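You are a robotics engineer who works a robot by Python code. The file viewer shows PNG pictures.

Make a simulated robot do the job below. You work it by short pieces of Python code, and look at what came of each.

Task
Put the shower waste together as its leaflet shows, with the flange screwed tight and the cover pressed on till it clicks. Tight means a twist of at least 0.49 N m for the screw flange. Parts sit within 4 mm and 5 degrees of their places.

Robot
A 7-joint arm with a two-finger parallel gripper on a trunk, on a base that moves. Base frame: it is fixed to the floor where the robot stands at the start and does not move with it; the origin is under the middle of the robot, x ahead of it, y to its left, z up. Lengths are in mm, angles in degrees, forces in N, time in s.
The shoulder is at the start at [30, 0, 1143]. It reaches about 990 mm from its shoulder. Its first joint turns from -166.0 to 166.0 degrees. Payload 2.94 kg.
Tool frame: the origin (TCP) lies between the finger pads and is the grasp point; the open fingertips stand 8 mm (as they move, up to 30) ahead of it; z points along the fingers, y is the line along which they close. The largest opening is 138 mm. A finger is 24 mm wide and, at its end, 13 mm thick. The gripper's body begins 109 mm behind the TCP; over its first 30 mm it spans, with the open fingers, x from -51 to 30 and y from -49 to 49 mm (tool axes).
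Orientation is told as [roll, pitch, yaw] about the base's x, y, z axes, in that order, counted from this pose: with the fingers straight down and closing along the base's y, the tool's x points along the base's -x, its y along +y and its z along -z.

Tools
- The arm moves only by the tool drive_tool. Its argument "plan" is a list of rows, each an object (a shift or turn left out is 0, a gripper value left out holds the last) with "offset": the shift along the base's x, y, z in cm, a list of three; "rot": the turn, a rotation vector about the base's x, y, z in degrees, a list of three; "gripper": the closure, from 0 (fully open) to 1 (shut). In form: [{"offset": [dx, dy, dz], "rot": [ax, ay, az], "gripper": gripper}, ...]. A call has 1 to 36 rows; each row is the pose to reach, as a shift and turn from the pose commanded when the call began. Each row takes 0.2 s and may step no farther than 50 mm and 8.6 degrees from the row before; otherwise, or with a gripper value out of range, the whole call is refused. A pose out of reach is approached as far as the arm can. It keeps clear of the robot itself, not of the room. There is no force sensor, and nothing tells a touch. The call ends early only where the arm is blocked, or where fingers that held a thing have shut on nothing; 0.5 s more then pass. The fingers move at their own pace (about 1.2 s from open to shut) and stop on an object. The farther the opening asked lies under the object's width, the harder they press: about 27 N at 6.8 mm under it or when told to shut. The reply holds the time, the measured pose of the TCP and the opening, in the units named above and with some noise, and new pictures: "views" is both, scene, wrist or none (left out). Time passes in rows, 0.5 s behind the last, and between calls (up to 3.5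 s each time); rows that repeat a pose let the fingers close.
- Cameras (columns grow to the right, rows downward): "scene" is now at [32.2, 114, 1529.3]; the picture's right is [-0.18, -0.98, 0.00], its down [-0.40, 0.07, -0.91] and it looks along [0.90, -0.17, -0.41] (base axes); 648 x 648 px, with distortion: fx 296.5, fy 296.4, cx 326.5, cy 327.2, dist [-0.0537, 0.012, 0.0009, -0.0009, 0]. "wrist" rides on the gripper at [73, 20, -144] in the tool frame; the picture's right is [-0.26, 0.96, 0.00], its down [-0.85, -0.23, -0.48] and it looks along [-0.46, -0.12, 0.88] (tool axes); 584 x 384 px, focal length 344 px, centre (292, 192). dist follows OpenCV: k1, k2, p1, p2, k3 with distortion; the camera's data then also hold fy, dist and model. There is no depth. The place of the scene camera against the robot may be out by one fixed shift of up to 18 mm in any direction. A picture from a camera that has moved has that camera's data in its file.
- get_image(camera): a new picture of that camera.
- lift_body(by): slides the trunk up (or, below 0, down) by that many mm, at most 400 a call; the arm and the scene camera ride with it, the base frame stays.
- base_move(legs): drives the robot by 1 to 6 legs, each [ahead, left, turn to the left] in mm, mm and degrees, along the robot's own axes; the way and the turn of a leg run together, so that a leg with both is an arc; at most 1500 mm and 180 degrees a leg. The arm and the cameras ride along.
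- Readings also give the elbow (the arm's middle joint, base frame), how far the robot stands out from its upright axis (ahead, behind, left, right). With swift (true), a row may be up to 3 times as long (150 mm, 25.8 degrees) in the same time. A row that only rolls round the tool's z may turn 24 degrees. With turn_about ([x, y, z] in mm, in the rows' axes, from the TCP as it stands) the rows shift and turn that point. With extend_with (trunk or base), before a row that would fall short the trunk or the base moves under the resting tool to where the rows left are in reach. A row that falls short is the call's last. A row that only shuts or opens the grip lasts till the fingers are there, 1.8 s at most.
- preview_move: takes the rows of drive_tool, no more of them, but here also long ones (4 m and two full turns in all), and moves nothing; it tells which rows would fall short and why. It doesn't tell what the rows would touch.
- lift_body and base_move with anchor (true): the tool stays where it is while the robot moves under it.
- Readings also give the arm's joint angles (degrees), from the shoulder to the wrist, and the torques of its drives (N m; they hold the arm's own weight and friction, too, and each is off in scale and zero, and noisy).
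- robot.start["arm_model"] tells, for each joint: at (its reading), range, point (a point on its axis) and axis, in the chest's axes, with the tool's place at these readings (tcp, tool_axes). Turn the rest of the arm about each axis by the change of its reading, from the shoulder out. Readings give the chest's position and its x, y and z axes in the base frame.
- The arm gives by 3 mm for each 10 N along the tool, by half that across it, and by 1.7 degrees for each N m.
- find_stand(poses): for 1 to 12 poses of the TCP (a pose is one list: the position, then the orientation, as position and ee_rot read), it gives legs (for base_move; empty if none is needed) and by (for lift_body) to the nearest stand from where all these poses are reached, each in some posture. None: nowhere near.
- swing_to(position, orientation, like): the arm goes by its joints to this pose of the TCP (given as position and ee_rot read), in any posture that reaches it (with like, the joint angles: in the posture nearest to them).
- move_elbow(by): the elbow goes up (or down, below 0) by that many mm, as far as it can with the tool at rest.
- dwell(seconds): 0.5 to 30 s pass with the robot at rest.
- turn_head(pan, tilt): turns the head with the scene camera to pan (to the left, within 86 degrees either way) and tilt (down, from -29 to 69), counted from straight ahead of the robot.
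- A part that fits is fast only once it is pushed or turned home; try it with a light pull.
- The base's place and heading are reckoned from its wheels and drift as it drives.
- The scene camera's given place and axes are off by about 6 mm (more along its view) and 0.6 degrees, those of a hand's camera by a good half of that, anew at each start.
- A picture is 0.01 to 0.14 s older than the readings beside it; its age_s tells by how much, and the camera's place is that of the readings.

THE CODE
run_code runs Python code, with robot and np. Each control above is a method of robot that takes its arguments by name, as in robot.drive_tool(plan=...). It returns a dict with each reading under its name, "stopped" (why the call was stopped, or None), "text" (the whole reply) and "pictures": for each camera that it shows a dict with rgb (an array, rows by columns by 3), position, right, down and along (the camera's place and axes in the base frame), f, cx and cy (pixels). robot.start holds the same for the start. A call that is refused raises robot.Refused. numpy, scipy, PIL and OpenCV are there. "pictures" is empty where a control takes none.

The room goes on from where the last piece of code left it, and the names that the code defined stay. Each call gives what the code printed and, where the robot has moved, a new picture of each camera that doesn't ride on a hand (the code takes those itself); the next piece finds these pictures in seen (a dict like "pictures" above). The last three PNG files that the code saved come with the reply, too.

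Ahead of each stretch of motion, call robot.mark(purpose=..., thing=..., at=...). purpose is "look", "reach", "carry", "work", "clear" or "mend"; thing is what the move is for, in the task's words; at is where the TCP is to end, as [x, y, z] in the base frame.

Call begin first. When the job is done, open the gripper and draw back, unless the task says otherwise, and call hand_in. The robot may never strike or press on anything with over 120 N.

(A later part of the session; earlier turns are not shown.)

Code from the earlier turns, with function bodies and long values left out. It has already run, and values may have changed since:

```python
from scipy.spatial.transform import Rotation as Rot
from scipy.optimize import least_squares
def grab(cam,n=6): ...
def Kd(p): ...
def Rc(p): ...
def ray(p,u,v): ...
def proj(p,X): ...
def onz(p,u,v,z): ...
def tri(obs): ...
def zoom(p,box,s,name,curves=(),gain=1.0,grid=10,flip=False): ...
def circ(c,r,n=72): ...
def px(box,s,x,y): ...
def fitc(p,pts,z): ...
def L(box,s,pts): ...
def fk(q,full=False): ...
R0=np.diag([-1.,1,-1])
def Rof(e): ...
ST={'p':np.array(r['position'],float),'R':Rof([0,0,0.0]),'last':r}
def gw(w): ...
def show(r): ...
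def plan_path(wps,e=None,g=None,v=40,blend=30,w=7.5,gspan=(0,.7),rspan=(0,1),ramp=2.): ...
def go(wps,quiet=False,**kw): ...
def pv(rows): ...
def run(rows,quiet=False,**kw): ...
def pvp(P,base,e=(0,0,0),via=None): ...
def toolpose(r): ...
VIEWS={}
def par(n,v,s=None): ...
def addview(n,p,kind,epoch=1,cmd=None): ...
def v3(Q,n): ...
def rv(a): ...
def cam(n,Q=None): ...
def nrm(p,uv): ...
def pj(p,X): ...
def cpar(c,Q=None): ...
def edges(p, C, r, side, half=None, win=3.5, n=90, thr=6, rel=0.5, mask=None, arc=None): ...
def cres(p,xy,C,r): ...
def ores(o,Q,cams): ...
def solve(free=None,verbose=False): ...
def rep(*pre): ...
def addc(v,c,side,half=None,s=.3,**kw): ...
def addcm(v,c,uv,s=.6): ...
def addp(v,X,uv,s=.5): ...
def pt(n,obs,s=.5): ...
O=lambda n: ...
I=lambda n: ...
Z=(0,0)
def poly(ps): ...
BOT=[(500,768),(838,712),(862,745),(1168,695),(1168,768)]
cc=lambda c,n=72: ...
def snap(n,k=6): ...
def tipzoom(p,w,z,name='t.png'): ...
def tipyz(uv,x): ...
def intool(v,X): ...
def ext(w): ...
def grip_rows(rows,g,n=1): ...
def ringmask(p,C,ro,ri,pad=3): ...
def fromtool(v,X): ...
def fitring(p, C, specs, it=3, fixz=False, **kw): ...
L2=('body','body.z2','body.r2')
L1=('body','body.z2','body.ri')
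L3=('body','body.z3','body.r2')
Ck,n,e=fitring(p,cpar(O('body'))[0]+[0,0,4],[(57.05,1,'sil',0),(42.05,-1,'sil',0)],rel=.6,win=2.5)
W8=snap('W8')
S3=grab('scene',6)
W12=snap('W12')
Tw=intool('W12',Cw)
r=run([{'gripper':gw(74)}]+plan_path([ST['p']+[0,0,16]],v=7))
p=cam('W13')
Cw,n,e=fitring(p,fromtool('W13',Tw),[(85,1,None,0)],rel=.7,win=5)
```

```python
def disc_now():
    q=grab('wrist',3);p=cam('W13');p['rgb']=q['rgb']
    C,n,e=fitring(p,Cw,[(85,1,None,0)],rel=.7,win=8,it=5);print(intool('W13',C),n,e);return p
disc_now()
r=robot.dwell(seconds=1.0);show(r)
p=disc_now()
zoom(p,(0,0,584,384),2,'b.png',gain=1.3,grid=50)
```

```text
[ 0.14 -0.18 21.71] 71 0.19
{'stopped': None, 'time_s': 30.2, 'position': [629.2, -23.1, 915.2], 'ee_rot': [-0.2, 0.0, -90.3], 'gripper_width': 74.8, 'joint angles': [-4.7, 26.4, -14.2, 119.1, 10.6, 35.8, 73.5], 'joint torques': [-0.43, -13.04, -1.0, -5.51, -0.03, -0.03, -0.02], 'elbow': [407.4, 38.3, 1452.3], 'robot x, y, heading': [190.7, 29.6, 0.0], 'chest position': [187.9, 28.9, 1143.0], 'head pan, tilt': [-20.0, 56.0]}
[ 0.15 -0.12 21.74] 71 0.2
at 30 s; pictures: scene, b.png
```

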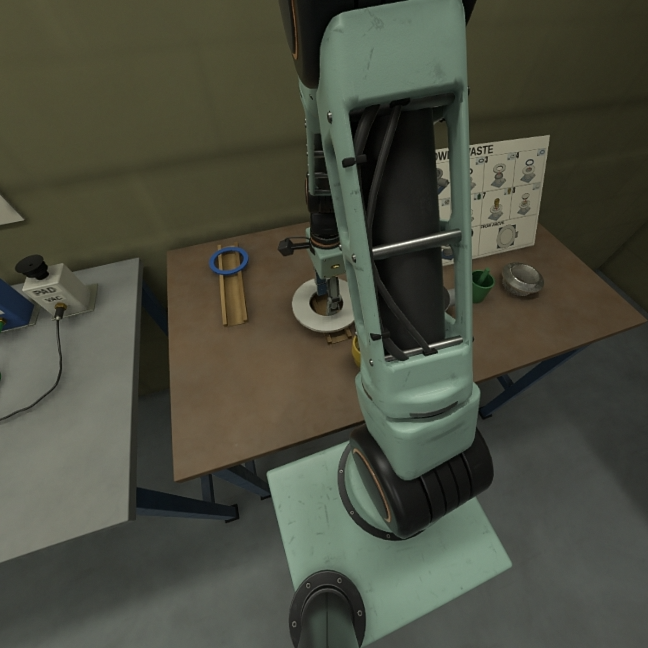

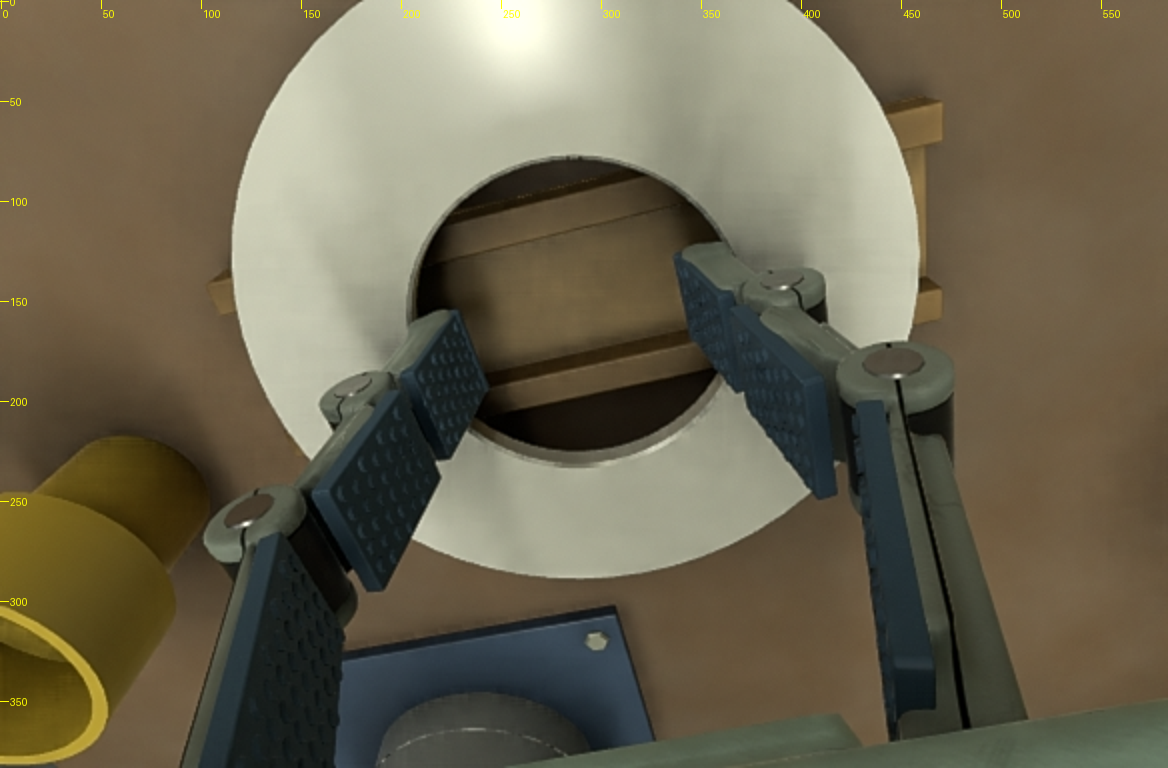

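```python
robot.mark(purpose='carry',thing='white tray disc',at=[533,-228,978])
r=go([[631,-23.8,994],[533.2,-228,990]],v=17,blend=55,ramp=5)
W14=snap('W14')
p=cam('W14');Cw,n,e=fitring(p,fromtool('W14',[0,0,21.7]),[(85,1,None,0)],rel=.7,win=5);print(Cw,intool('W14',Cw),n,e)
zoom(p,(0,0,584,384),2,'a.png',gain=1.3,grid=50,curves=[cc(O('gr')),cc(O('ye'))])
zoom(p,(190,65,390,250),7,'b.png',gain=2.5,curves=[cc(L1),cc(L2),cc(L3),cc(I('body'))])
```

```text
{'stopped': None, 'time_s': 35.2, 'position': [533.3, -227.6, 991.1], 'ee_rot': [-0.1, 0.1, -90.3], 'gripper_width': 73.9, 'joint angles': [17.6, 17.2, -24.7, 118.1, 9.7, 46.7, 42.2], 'joint torques': [-0.4, -10.6, -1.09, -5.84, -0.05, -0.1, -0.03], 'elbow': [342.4, -25.5, 1479.1], 'robot x, y, heading': [190.7, 29.7, 0.0], 'chest position': [187.8, 29.0, 1143.0], 'head pan, tilt': [-20.0, 56.0]}
{"joints allow a turn about the tool's z of": [180.0, -230.0]}
cmd [ 533.2 -228.   990. ] [  0.   0. -90.]
W14 reading-cmd [-0.3  1.2  1.6] [-0.06  0.09 -0.19]
[ 530.21 -251.91  949.89] [-24.45  -2.54  40.98] 16 1.64
at 35 s; pictures: scene, a.png, b.png
```

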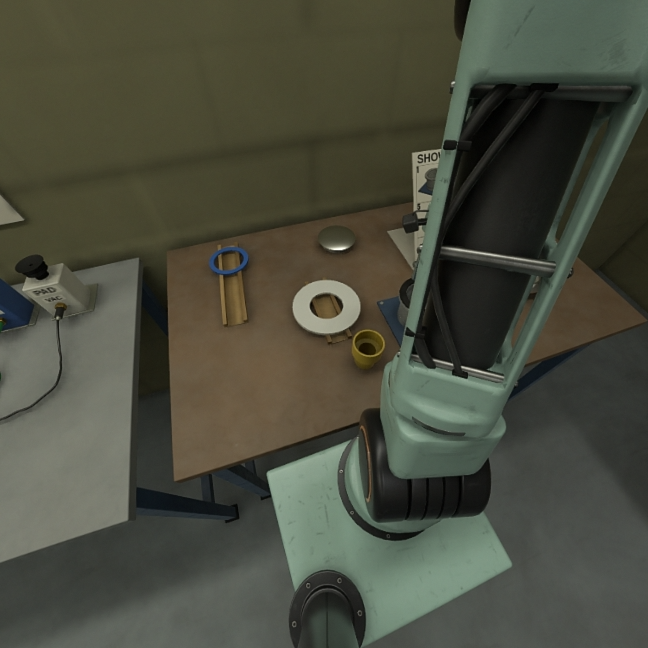

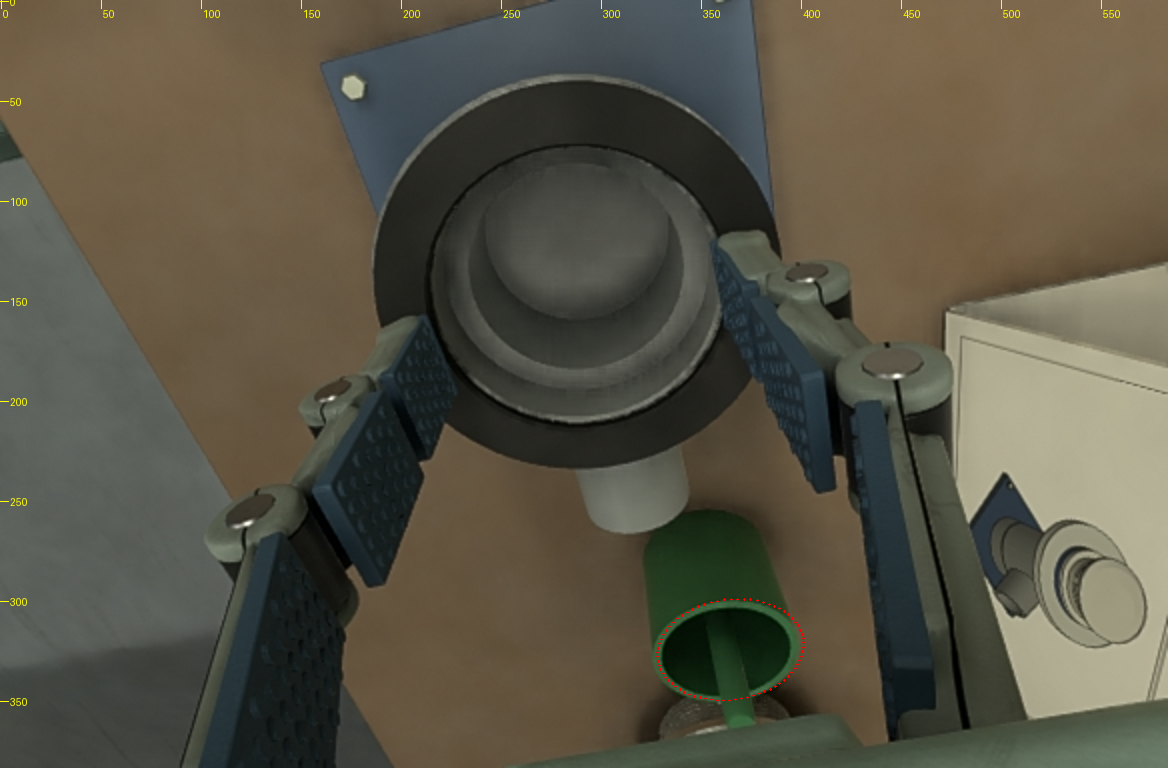

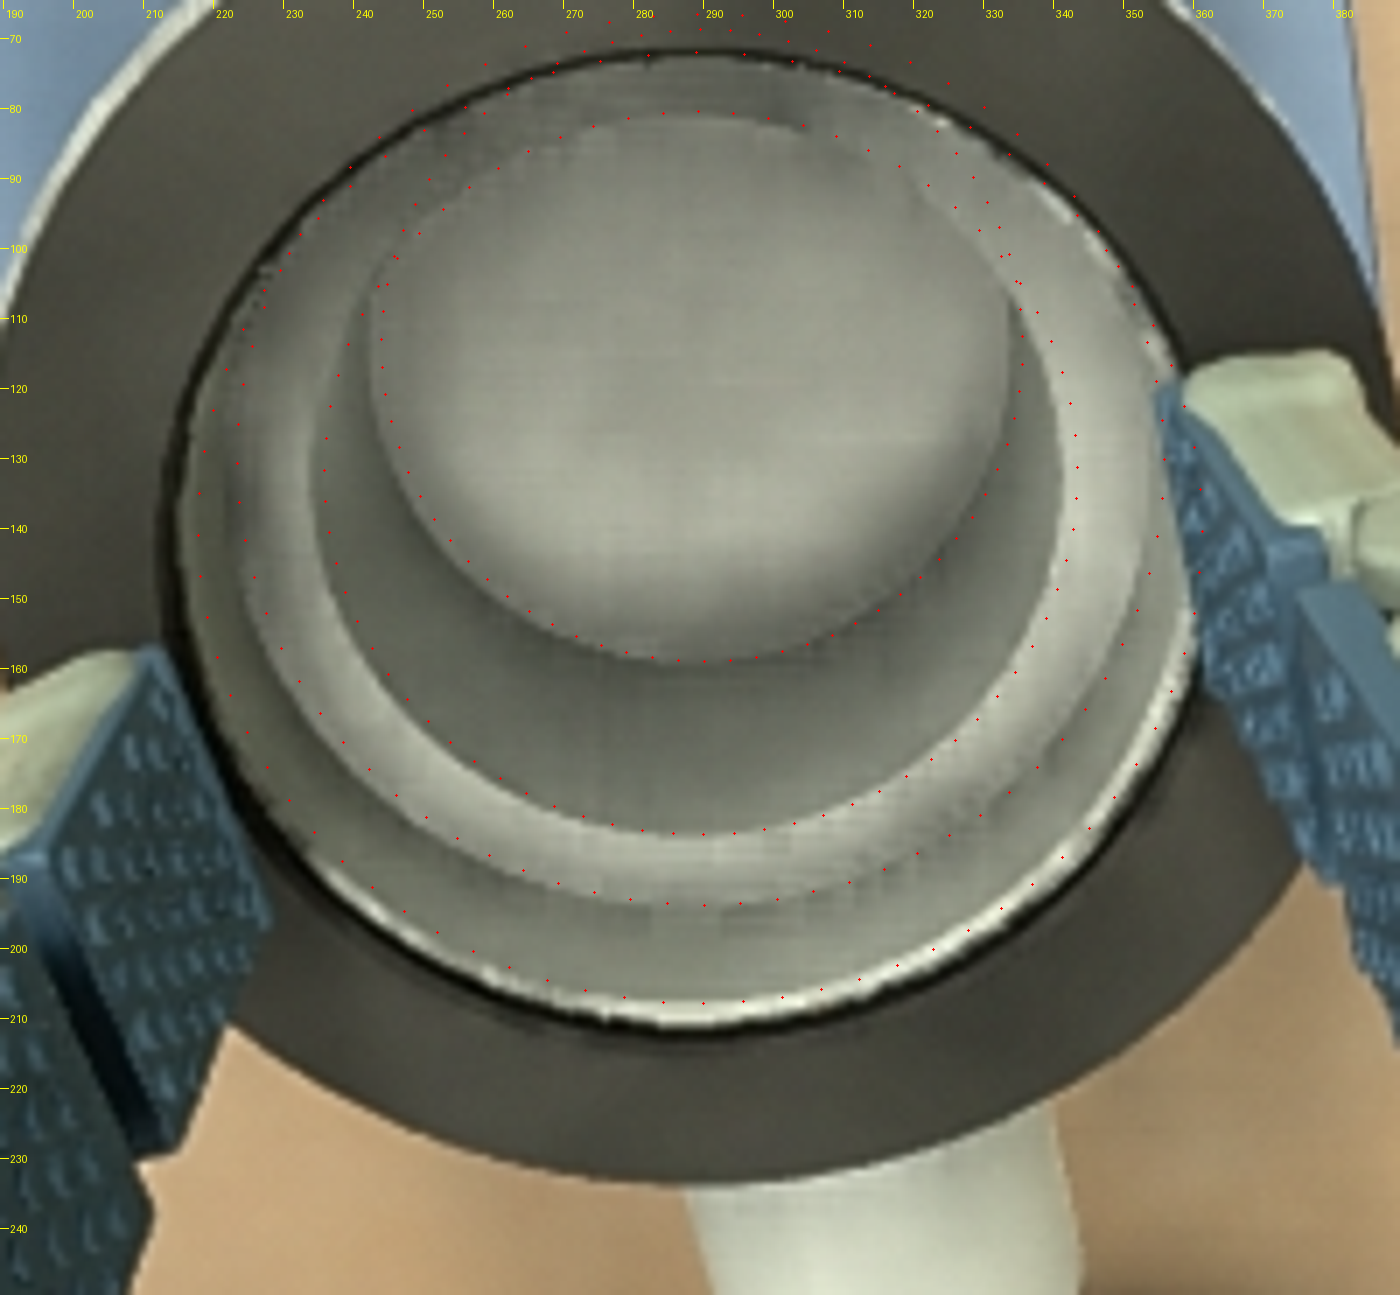

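```python
M14=poly([[(205,530),(300,410),(385,325),(428,312),(462,400),(385,590),(300,768),(100,768)],[(708,235),(770,228),(855,265),(955,360),(1030,768),(880,768),(830,495),(720,330)],BOT])
for _ in range(2):
    for c in(L1,L2,L3): addc('W14',c,-1,None,win=3,rel=.9,thr=2,arc=(-200,-30),mask=M14)
    if _==0: pt('scL',{'W14':px(Z,2,353,87)})
    solve()
rep('body','W14.t','wr','wt','sc')
p=cam('W14');Ck2,n,e=fitring(p,Ck,[(57.05,1,'sil',0),(42.05,-1,'sil',0)],rel=.6,win=2.5,mask=M14);print('black',Ck2,n,e)
S4=grab('scene',6);addview('S4',S4,'s');addview('S3',S3,'s')
for v in('S3','S4'): 
    p=cam('S3');p['rgb']=VIEWS[v][0]['rgb'];print(v,fitring(p,cpar(O('wh'))[0],[(85,1,None,0),(42.5,-1,None,0)],rel=.7,win=3,fixz=True))
```

```text
wt0=1.20±0.2  wr0=-0.08±0.1  wt1=2.06±0.2  wr1=-0.22±0.1  wt2=5.86±0.9  wr2=0.01±0.1  body.x=532.79±0.4  body.y=-227.56±0.3  body.z=944.29±0.9  body.ro=57.87±0.2  body.ri=40.98±0.1  scL.x=469.84±0.5  scL.y=-160.40±0.5  scL.z=868.24±1.2  scR.x=465.48±0.5  scR.y=-290.44±0.6  scR.z=868.18±1.5  body.z2=925.84±0.9  body.r2=33.32±0.1  body.z3=883.63±1.0  W14.t0=0.37±0.4  W14.t1=-0.23±0.4  W14.t2=-0.11±0.4
black [ 533.39 -228.32  948.72] 75 0.11
S3 (array([632.61, -22.83, 880.84]), 180, 0.2)
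S4 (array([631.97, -23.16, 880.84]), 180, 0.2)
at 35 s; pictures: none, as the robot has not moved
```

```python
robot.mark(purpose='mend',thing='white tray disc',at=[694,-24,898])
r=go([[693.5,-23.5,985],[693.5,-23.5,918]],v=42,blend=40,g=gw(58))
W15=snap('W15')
p=cam('W15');Cw,n,e=fitring(p,[631.3,-23.2,880.8],[(85,1,None,0)],rel=.7,win=5);t=intool('W15',Cw);print(Cw,t,n,e)
zoom(p,(0,0,584,384),2.5,'a.png',gain=1.3,grid=50,curves=[circ(Cw,85),circ(Cw,43),circ(Cw-[0,0,7],42)])
for a,b in [((604,137),(1191,132)),((572,164),(1218,139))]: pass
print('floor',tri([(cam('W11'),*px(Z,2.5,283,422)),(cam('W2'),*px((40,110),6,290,210))]))
```

```text
{'stopped': None, 'time_s': 37.6, 'position': [694.3, -23.7, 918.5], 'ee_rot': [-0.2, 0.0, -90.3], 'gripper_width': 57.8, 'joint angles': [-5.7, 33.3, -15.2, 106.1, 12.2, 42.4, 74.0], 'joint torques': [-1.01, -15.06, -1.08, -5.59, 0.06, -0.09, -0.04], 'elbow': [443.2, 42.5, 1427.5], 'robot x, y, heading': [190.7, 29.6, 0.0], 'chest position': [187.9, 28.9, 1143.0], 'head pan, tilt': [-20.0, 56.0]}
{"joints allow a turn about the tool's z of": [140.0, -300.0]}
cmd [693.5 -23.5 918. ] [  0.   0. -90.]
W15 reading-cmd [1.9 1.4 0. ] [-0.1   0.16 -0.16]
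[631.65 -23.43 880.72] [ -0.59 -62.43  37.46] 85 0.12
floor (array([532.09, -15.7 , 873.85]), [13.1, 13.1])
at 38 s; pictures: scene, a.png
```

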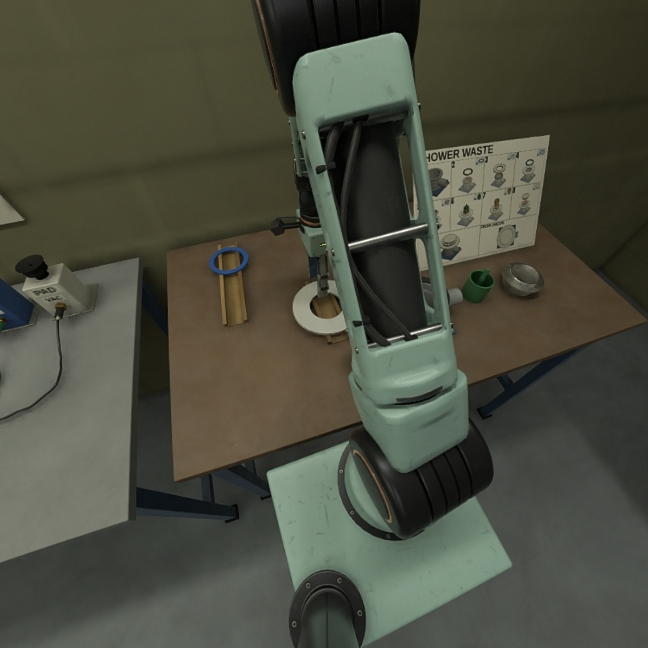

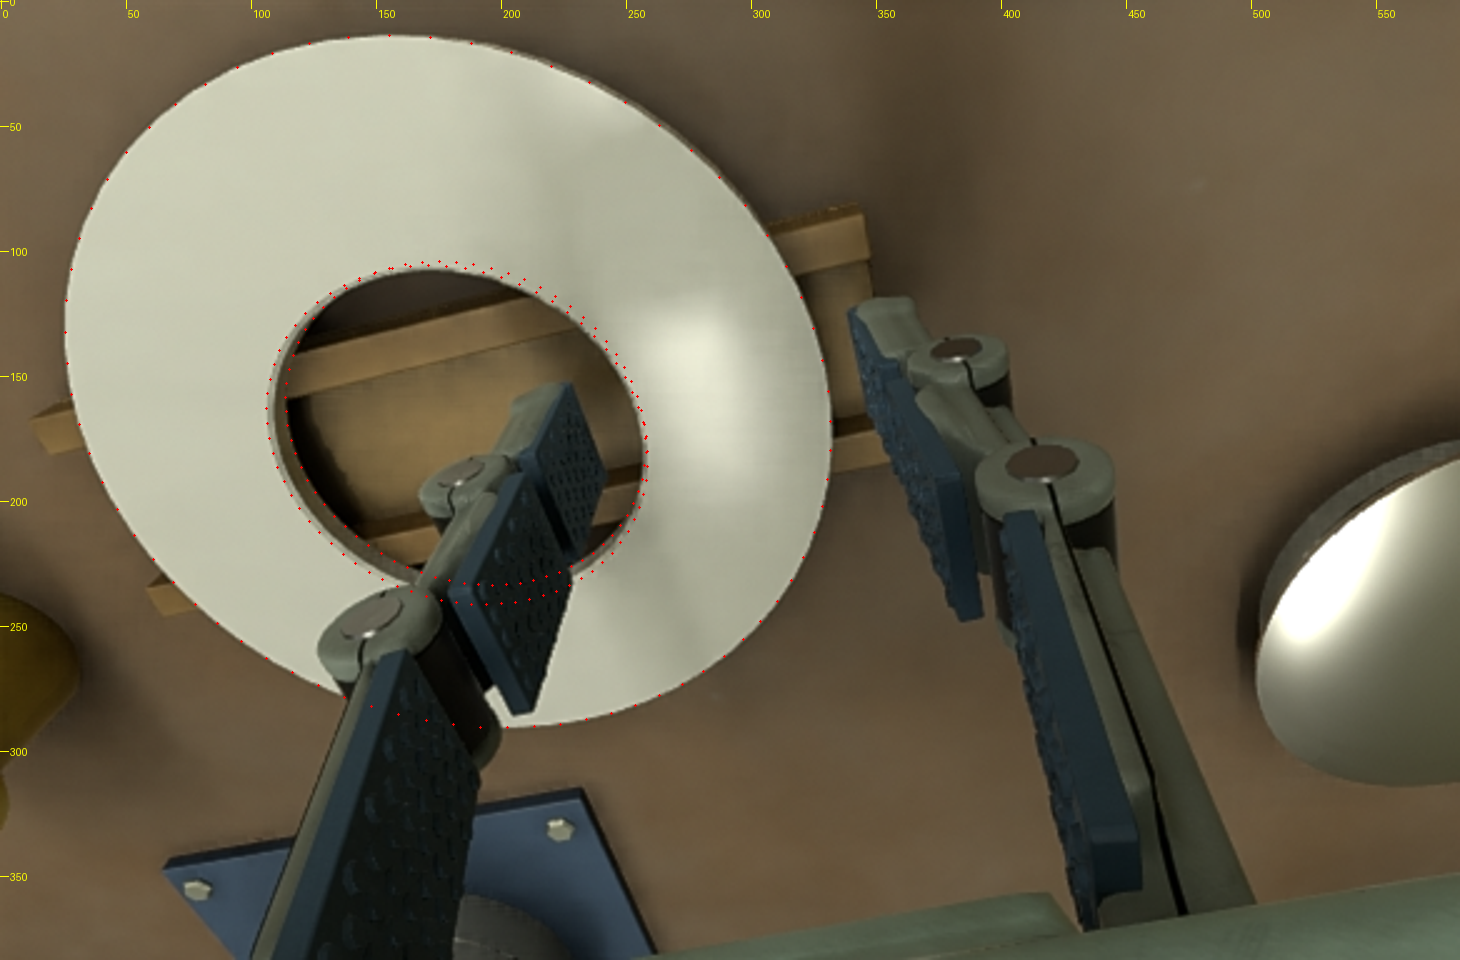

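```python
p=cam('W11');X=onz(p,*px(Z,2.5,1218,188),873.2);w=ray(p,*px(Z,2.5,1191,250));F=p['position']+w*(X[0]-p['position'][0])/w[0];print(X,F)
w=ray(p,*px(Z,2.5,1192,131));print('table',p['position']+w*(X[0]-p['position'][0])/w[0])
dz=-(t[2]+13-29.8)
assert 918+dz-31.5>F[2]+1.5,(dz,F)
r=go([ST['p']+[0.2,t[0],dz]],v=14)
W16=snap('W16')
p=cam('W16');Cw,n,e=fitring(p,Cw,[(85,1,None,0)],rel=.7,win=5);t=intool('W16',Cw);print(Cw,t,n,e)
```

```text
[730.74  -6.39 873.2 ] [730.74 -20.87 862.09]
table [730.74   2.65 863.36]
{'stopped': None, 'time_s': 38.3, 'position': [693.2, -23.8, 896.6], 'ee_rot': [-0.2, 0.1, -90.3], 'gripper_width': 57.8, 'joint angles': [-5.0, 35.5, -14.6, 106.5, 13.1, 39.7, 73.1], 'joint torques': [-0.33, -15.37, -1.07, -4.93, 0.01, -0.08, -0.05], 'elbow': [454.8, 40.1, 1417.0], 'robot x, y, heading': [190.7, 29.6, 0.0], 'chest position': [187.9, 29.0, 1143.0], 'head pan, tilt': [-20.0, 56.0]}
{"joints allow a turn about the tool's z of": [140.0, -300.0]}
cmd [693.7  -24.09 897.34] [  0.   0. -90.]
W16 reading-cmd [ 0.4   1.89 -0.94] [-0.01  0.07 -0.18]
[631.37 -23.18 880.06] [ -0.16 -62.32  16.86] 75 0.19
at 38 s; pictures: scene
```

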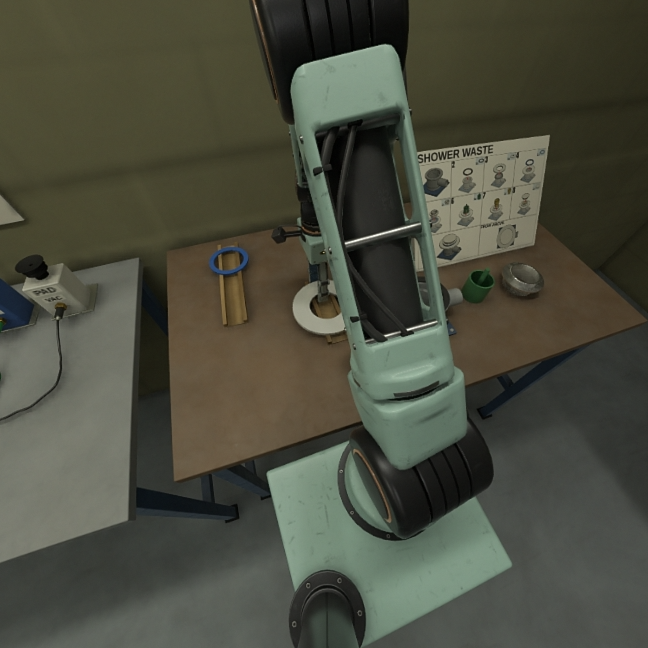

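```python
def fit5(v,Ct,r,side=1,win=6,tilt=(0,0),mask=None,half=None,rgb=None,rel=.7):
    # circle pose in a level copy of the tool frame; returns tool centre and tilt about tool x,y
    T=cam('T');T['rgb']=VIEWS[v][0]['rgb'] if rgb is None else rgb
    x=np.r_[Ct,tilt].astype(float)
    def local(x):
        Rr=Rot.from_rotvec([x[3],x[4],0],degrees=True).as_matrix()@R0
        q=dict(T);q['position']=Rr.T@(T['position']-x[:3]);q['M']=T['M']@Rr;q['right'],q['down'],q['along']=q['M'];return q
    for wn in (win,win,win,3,2):
        xy=nrm(T,edges(local(x),np.zeros(3),r,side,half,win=wn,rel=rel,mask=mask,n=150))
        o=least_squares(lambda y:cres(local(y),xy,np.zeros(3),r),x,loss='cauchy',f_scale=wn/6);x=o.x
    return x,len(xy),round(float(np.median(abs(o.fun))),2),local(x)
print(fit5('W16',t,85)[:3])
robot.mark(purpose='carry',thing='white tray disc',at=[595,-228,975])
r=run([{'gripper':1.0}]+plan_path([ST['p']+[0,0,20]],v=12,ramp=1))
W17=snap('W17')
x,n,e,q=fit5('W17',t,85,win=8);print(x,n,e)
zoom(q,(0,0,584,384),2.5,'a.png',gain=1.3,grid=50,curves=[circ([0,0,0],85)])
```

```text
(array([ -0.25, -62.24,  16.64,  -0.12,   0.32]), 128, 0.1)
{'stopped': None, 'time_s': 39.8, 'position': [693.6, -23.5, 917.9], 'ee_rot': [0.0, 0.1, -90.3], 'gripper_width': 44.1, 'joint angles': [-5.6, 33.1, -15.3, 106.3, 12.4, 42.1, 73.7], 'joint torques': [-0.59, -14.79, -1.47, -6.18, -0.05, 0.16, 0.03], 'elbow': [440.4, 44.1, 1424.6], 'robot x, y, heading': [190.7, 29.6, 0.0], 'chest position': [188.0, 28.9, 1143.0], 'head pan, tilt': [-20.0, 56.0]}
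{"joints allow a turn about the tool's z of": [140.0, -300.0]}
cmd [693.7  -24.09 917.34] [  0.   0. -90.]
W17 reading-cmd [0.5  1.59 0.86] [-0.1  -0.15 -0.22]
[ -0.05 -62.69  16.38  -0.02   0.33] 124 0.1
at 40 s; pictures: scene, a.png
```

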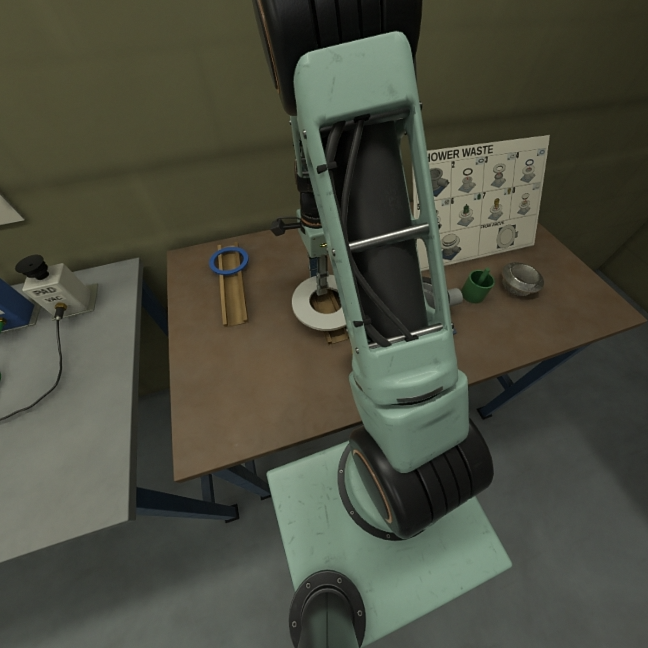

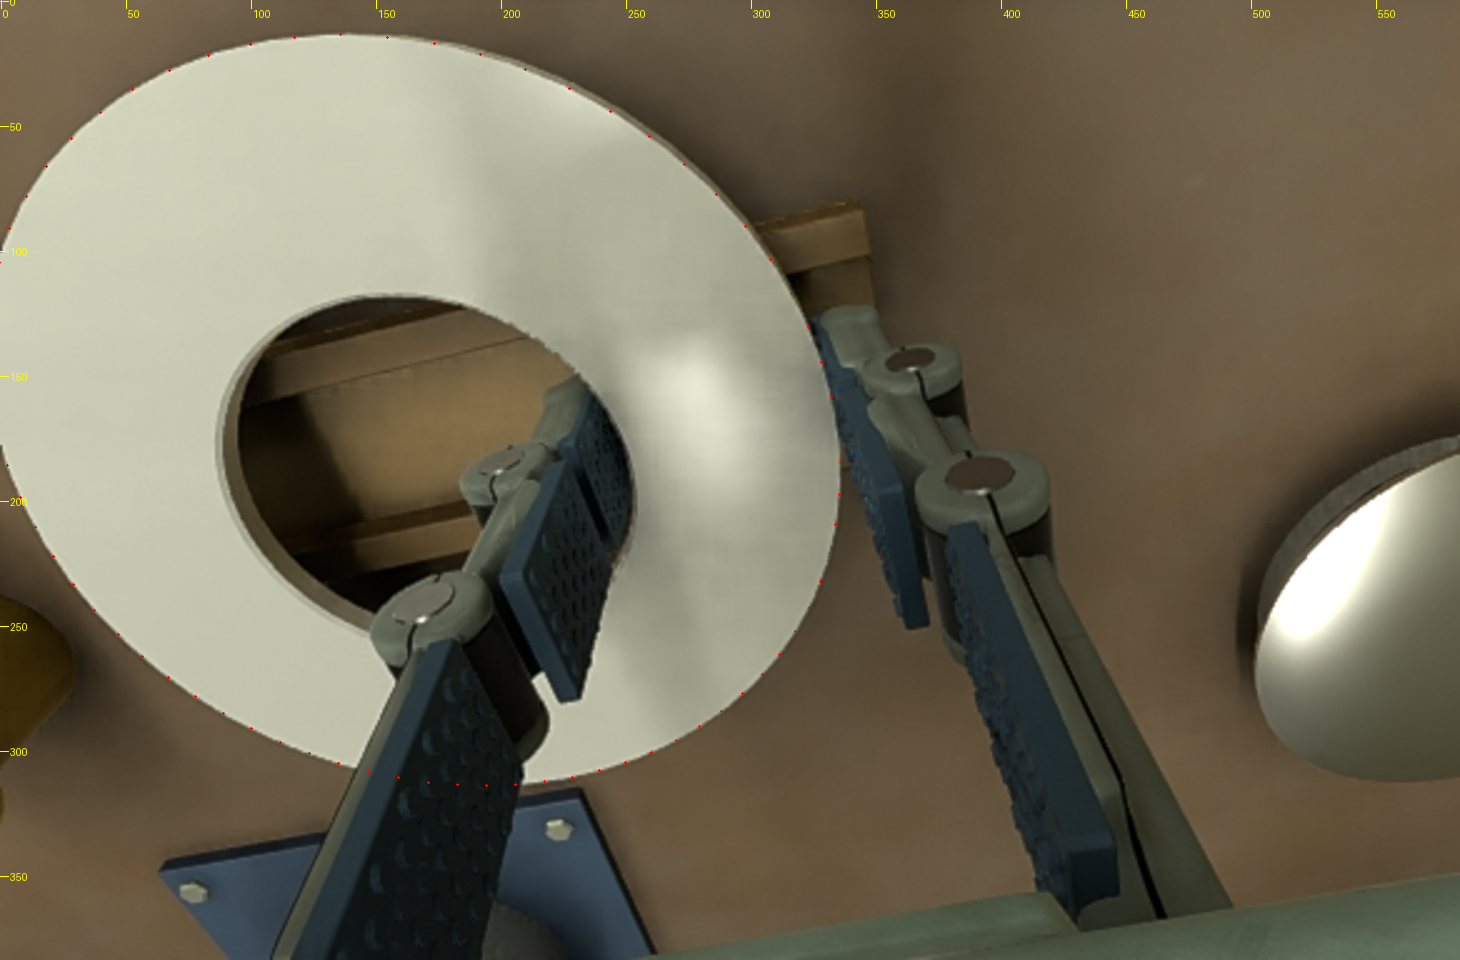

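```python
p0=ST['p']
r=go([[p0[0],p0[1],998],[595,-228.6,996],[595,-228.6,986]],v=25,blend=45,ramp=3)
W18=snap('W18')
x,n,e,q=fit5('W18',x[:3],85,win=6);print(x,n,e);Tw=x[:3]
p=cam('W18')
zoom(p,(0,0,584,384),2,'a.png',gain=1.3,grid=50)
zoom(p,(75,105,270,270),7,'b.png',gain=2.2,curves=[cc(L1),cc(L2),cc(L3),cc(I('body'))])
```

```text
{'stopped': None, 'time_s': 43.5, 'position': [595.2, -226.8, 986.0], 'ee_rot': [-0.1, -0.2, -90.2], 'gripper_width': 44.1, 'joint angles': [15.8, 24.1, -22.5, 108.5, 11.6, 49.6, 46.0], 'joint torques': [-0.28, -13.57, -1.01, -6.7, 0.03, -0.04, -0.06], 'elbow': [383.9, -32.1, 1456.2], 'robot x, y, heading': [190.7, 29.7, 0.0], 'chest position': [187.9, 28.9, 1143.0], 'head pan, tilt': [-20.0, 56.0]}
{"joints allow a turn about the tool's z of": [170.0, -280.0]}
cmd [ 595.  -228.6  986. ] [  0.   0. -90.]
W18 reading-cmd [ 0.4  1.6 -0.3] [-0.2   0.04 -0.15]
[ -0.06 -62.72  16.36  -0.07   0.31] 124 0.1
at 43 s; pictures: scene, a.png, b.png
```

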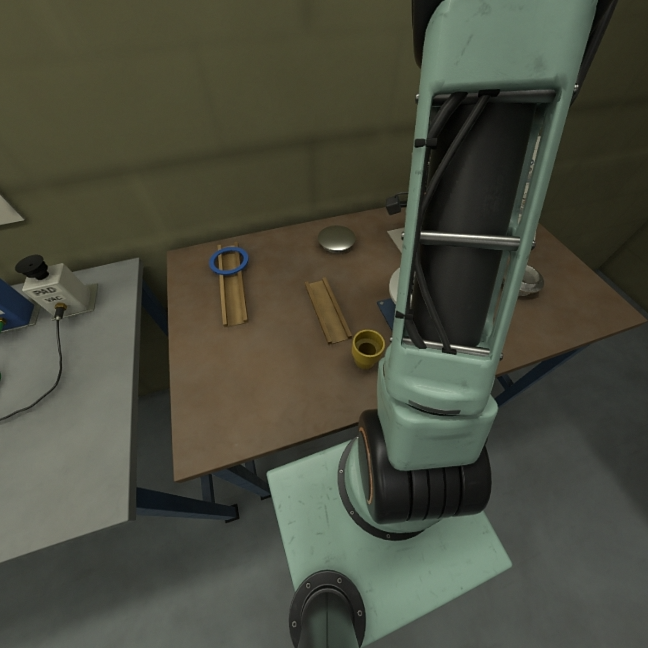

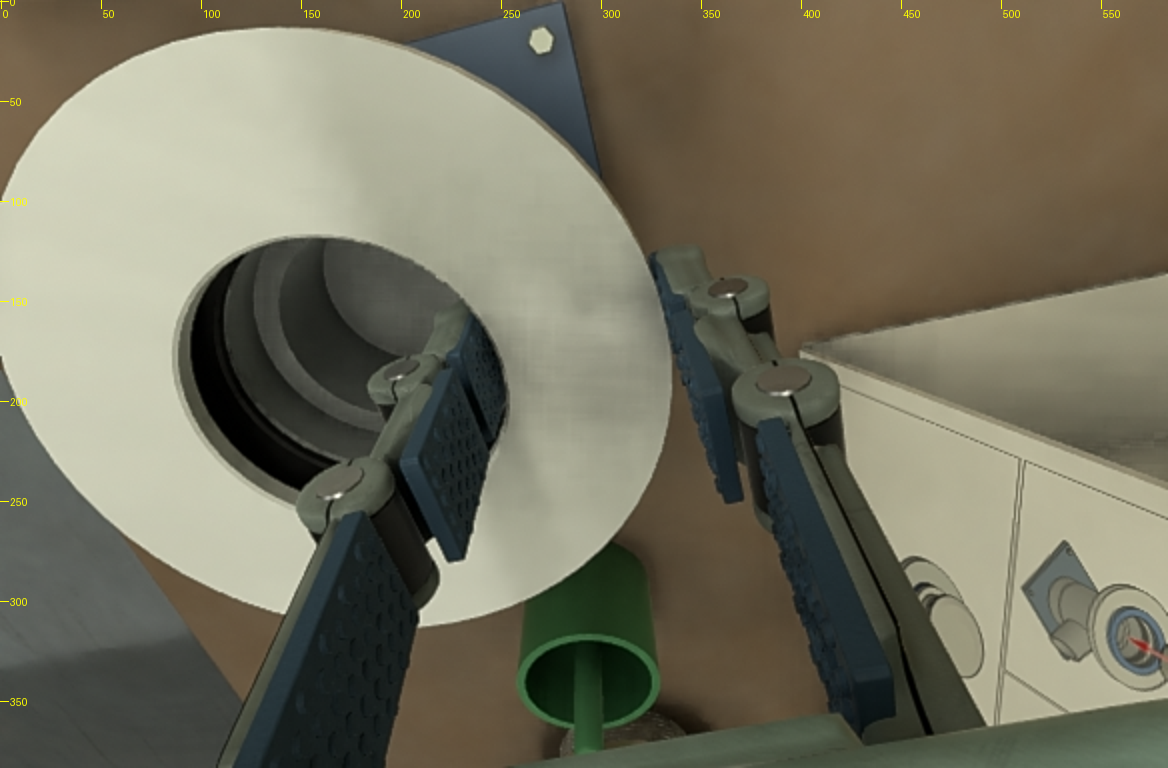

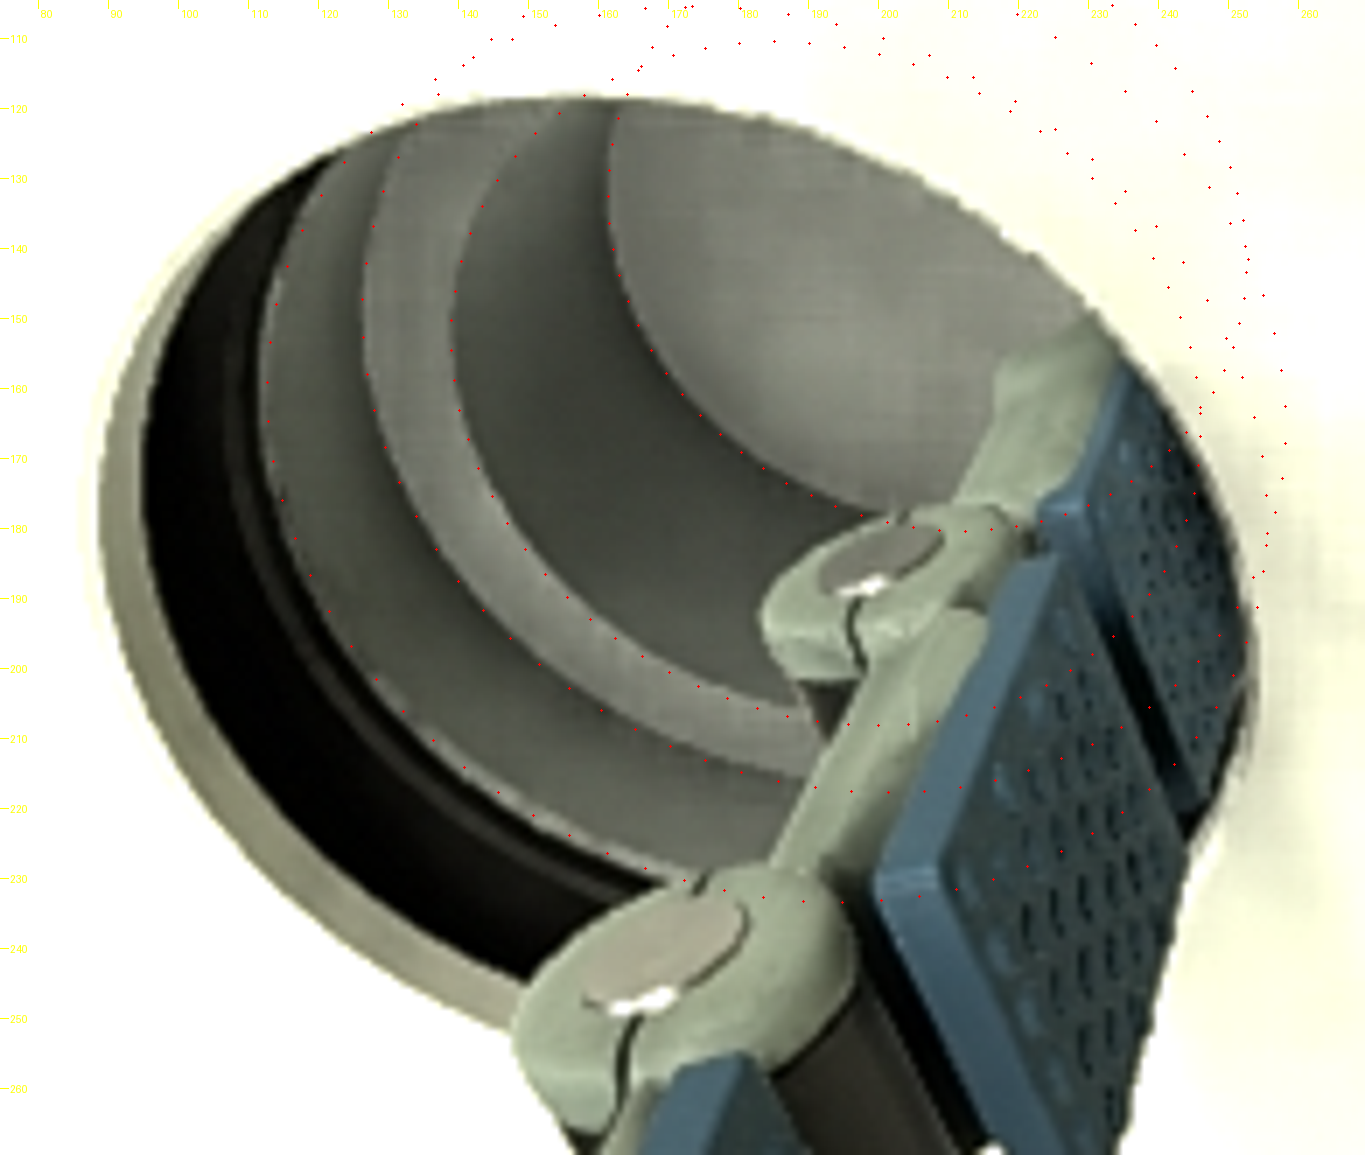

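```python
for c in(L1,L2,L3): addc('W18',c,-1,None,win=2,rel=.9,thr=2,arc=(165,255),n=30)
solve()
b=intool('W18',cpar(O('body'))[0]);print(b,Tw)
d=np.array([b[1]-Tw[1],b[0]-Tw[0],-(b[2]-5-8-Tw[2]-1.0)]);print(d)
assert abs(d[0])<1.5 and abs(d[1])<1.5
r=go([ST['p']+d],v=7)
W19=snap('W19')
x,n,e,q=fit5('W19',Tw,85,win=4);print(x,n,e)
for _ in range(2):
    for c in(L1,L2,L3): addc('W19',c,-1,None,win=3,rel=.9,thr=2,arc=(165,255),n=30)
    solve(['W19'])
print(intool('W19',cpar(O('body'))[0]))
zoom(cam('W19'),(75,105,270,270),7,'b.png',gain=2.2,curves=[cc(L1),cc(L2),cc(L3),cc(I('body'))])
```

```text
[  0.98 -62.06  42.26] [ -0.06 -62.72  16.36]
[  0.66   1.03 -11.9 ]
{'stopped': None, 'time_s': 44.2, 'position': [596.6, -227.5, 973.9], 'ee_rot': [-0.1, -0.1, -90.2], 'gripper_width': 44.1, 'joint angles': [16.1, 25.3, -22.1, 108.9, 12.2, 48.1, 45.7], 'joint torques': [-0.47, -13.28, -1.45, -6.82, 0.05, 0.03, -0.06], 'elbow': [390.6, -32.3, 1456.4], 'robot x, y, heading': [190.7, 29.7, 0.0], 'chest position': [187.9, 28.9, 1143.0], 'head pan, tilt': [-20.0, 56.0]}
{"joints allow a turn about the tool's z of": [170.0, -280.0]}
cmd [ 595.66 -227.57  974.1 ] [  0.   0. -90.]
W19 reading-cmd [ 1.64  0.77 -0.1 ] [-0.23  0.18 -0.08]
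[ -0.17 -62.74  16.58  -0.06   0.29] 124 0.1
[ -0.43 -62.66  30.63]
at 44 s; pictures: scene, b.png
```

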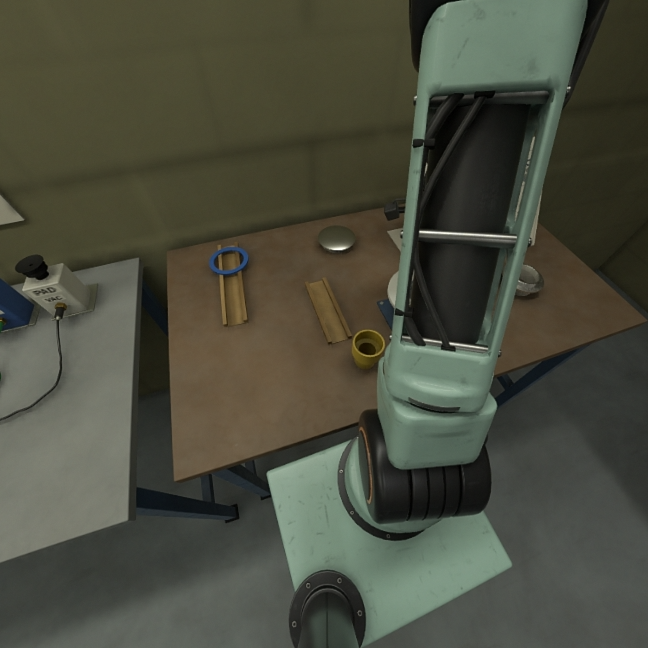

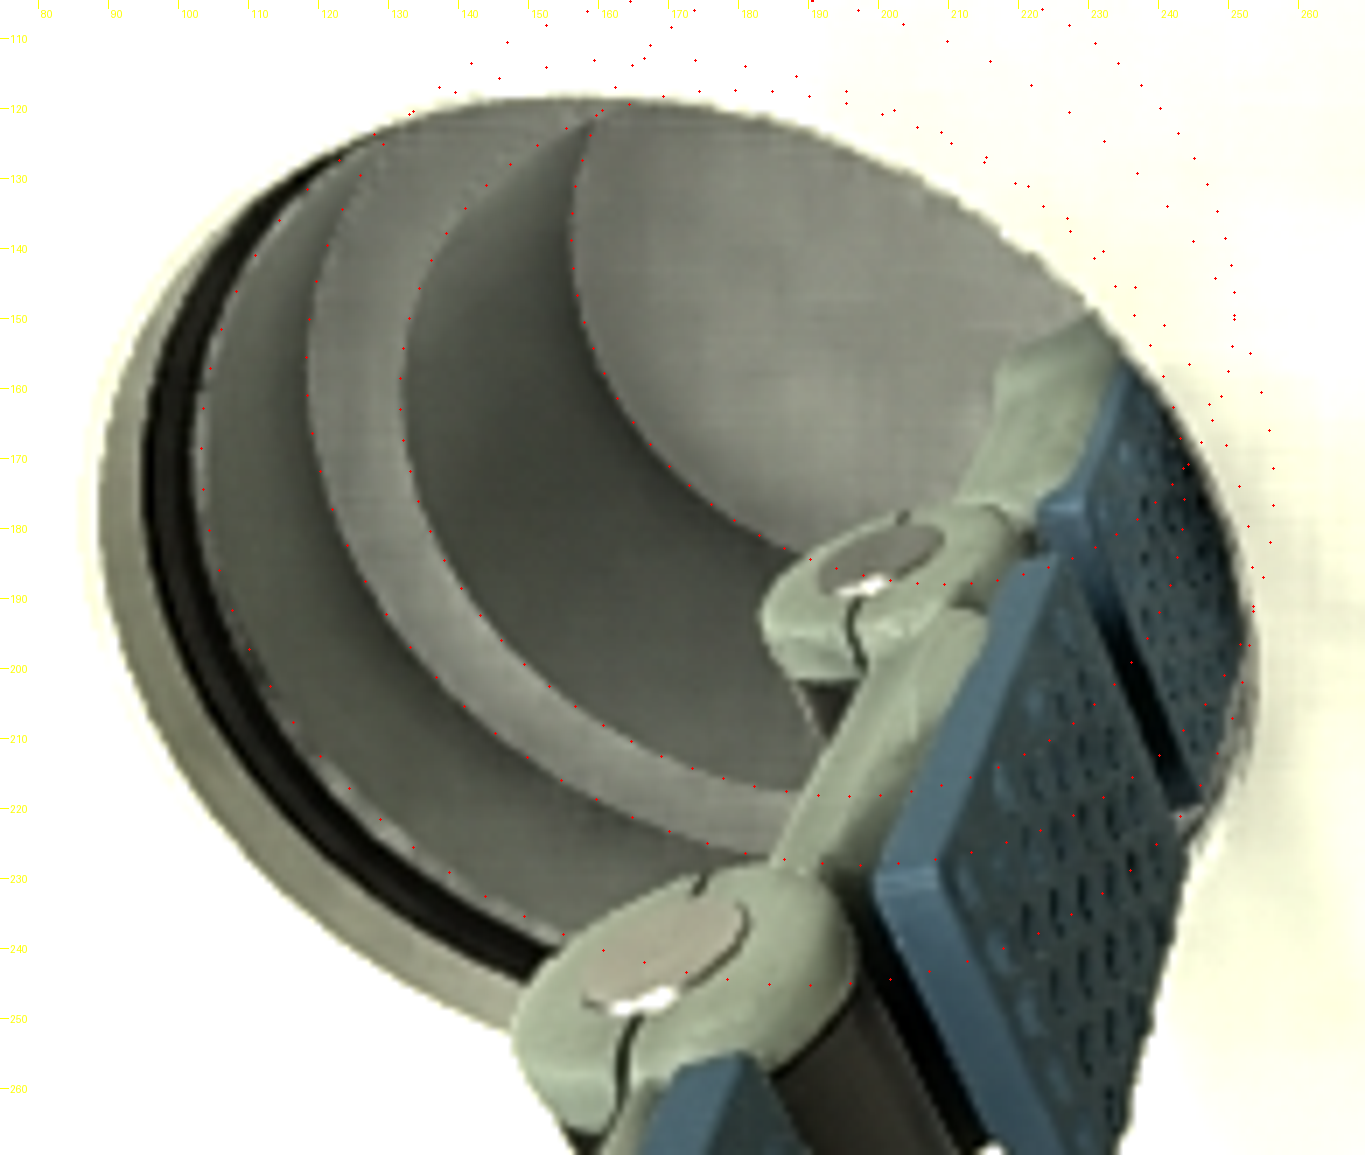

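```python
robot.mark(purpose='clear',thing='white tray disc',at=[596,-228,1005])
r=run([{'gripper':gw(58)}],quiet=True)
W20=snap('W20')
x,n,e,q=fit5('W20',Tw,85,win=5);print(x,n,e)
for _ in range(2):
    for c in(L1,L2,L3): addc('W20',c,-1,None,win=3,rel=.9,thr=2,arc=(165,245),n=30)
    solve(['W20'])
b=intool('W20',cpar(O('body'))[0]);print(b)
zoom(cam('W20'),(0,0,584,384),2,'b.png',gain=1.3)
assert np.linalg.norm((b-x[:3])[:2])<1.3
robot.mark(purpose='reach',thing='blue ring',at=[883,181,892])
p0=ST['p']
r=go([[p0[0],p0[1],1020],[882.4,180.8,970],[882.4,180.8,912]],e=[0,0,0],v=45,blend=30,g=gw(123),gspan=(.25,1),rspan=(.08,.95),w=8.3)
W21=snap('W21')
p=cam('W21');Cb,n,e=fitring(p,cpar(O('bl'))[0],[(55,1,'sil',0)],rel=.7,win=4);t=intool('W21',Cb);print(Cb,t,n,e)
zoom(p,(130,0,470,290),4,'a.png',gain=1.4,curves=[circ(Cb,55),circ(Cb,42)])
```

```text
W20 reading-cmd [ 1.54  0.77 -0.  ] [-0.23  0.12 -0.08]
[ -0.2  -62.52  17.67  -0.04   0.38] 127 0.11
[  0.14 -63.26  30.67]
{'stopped': None, 'time_s': 48.5, 'position': [882.6, 181.4, 911.9], 'ee_rot': [-0.2, 0.0, -0.1], 'gripper_width': 123.3, 'joint angles': [-11.8, 64.6, 2.7, 44.8, -2.7, 70.7, 13.9], 'joint torques': [-0.93, -21.91, 0.32, -7.57, -0.03, -0.05, -0.02], 'elbow': [549.4, 100.8, 1263.5], 'robot x, y, heading': [190.7, 29.6, 0.0], 'chest position': [187.8, 28.9, 1143.0], 'head pan, tilt': [-20.0, 56.0]}
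{"joints allow a turn about the tool's z of": [170.0, -200.0]}
cmd [882.4 180.8 912. ] [0. 0. 0.]
W21 reading-cmd [ 1.   0.9 -0.2] [-0.17 -0.03  0.03]
[883.26 180.41 878.16] [-0.3  -0.6  33.79] 70 0.19
at 48 s; pictures: scene, b.png, a.png
```

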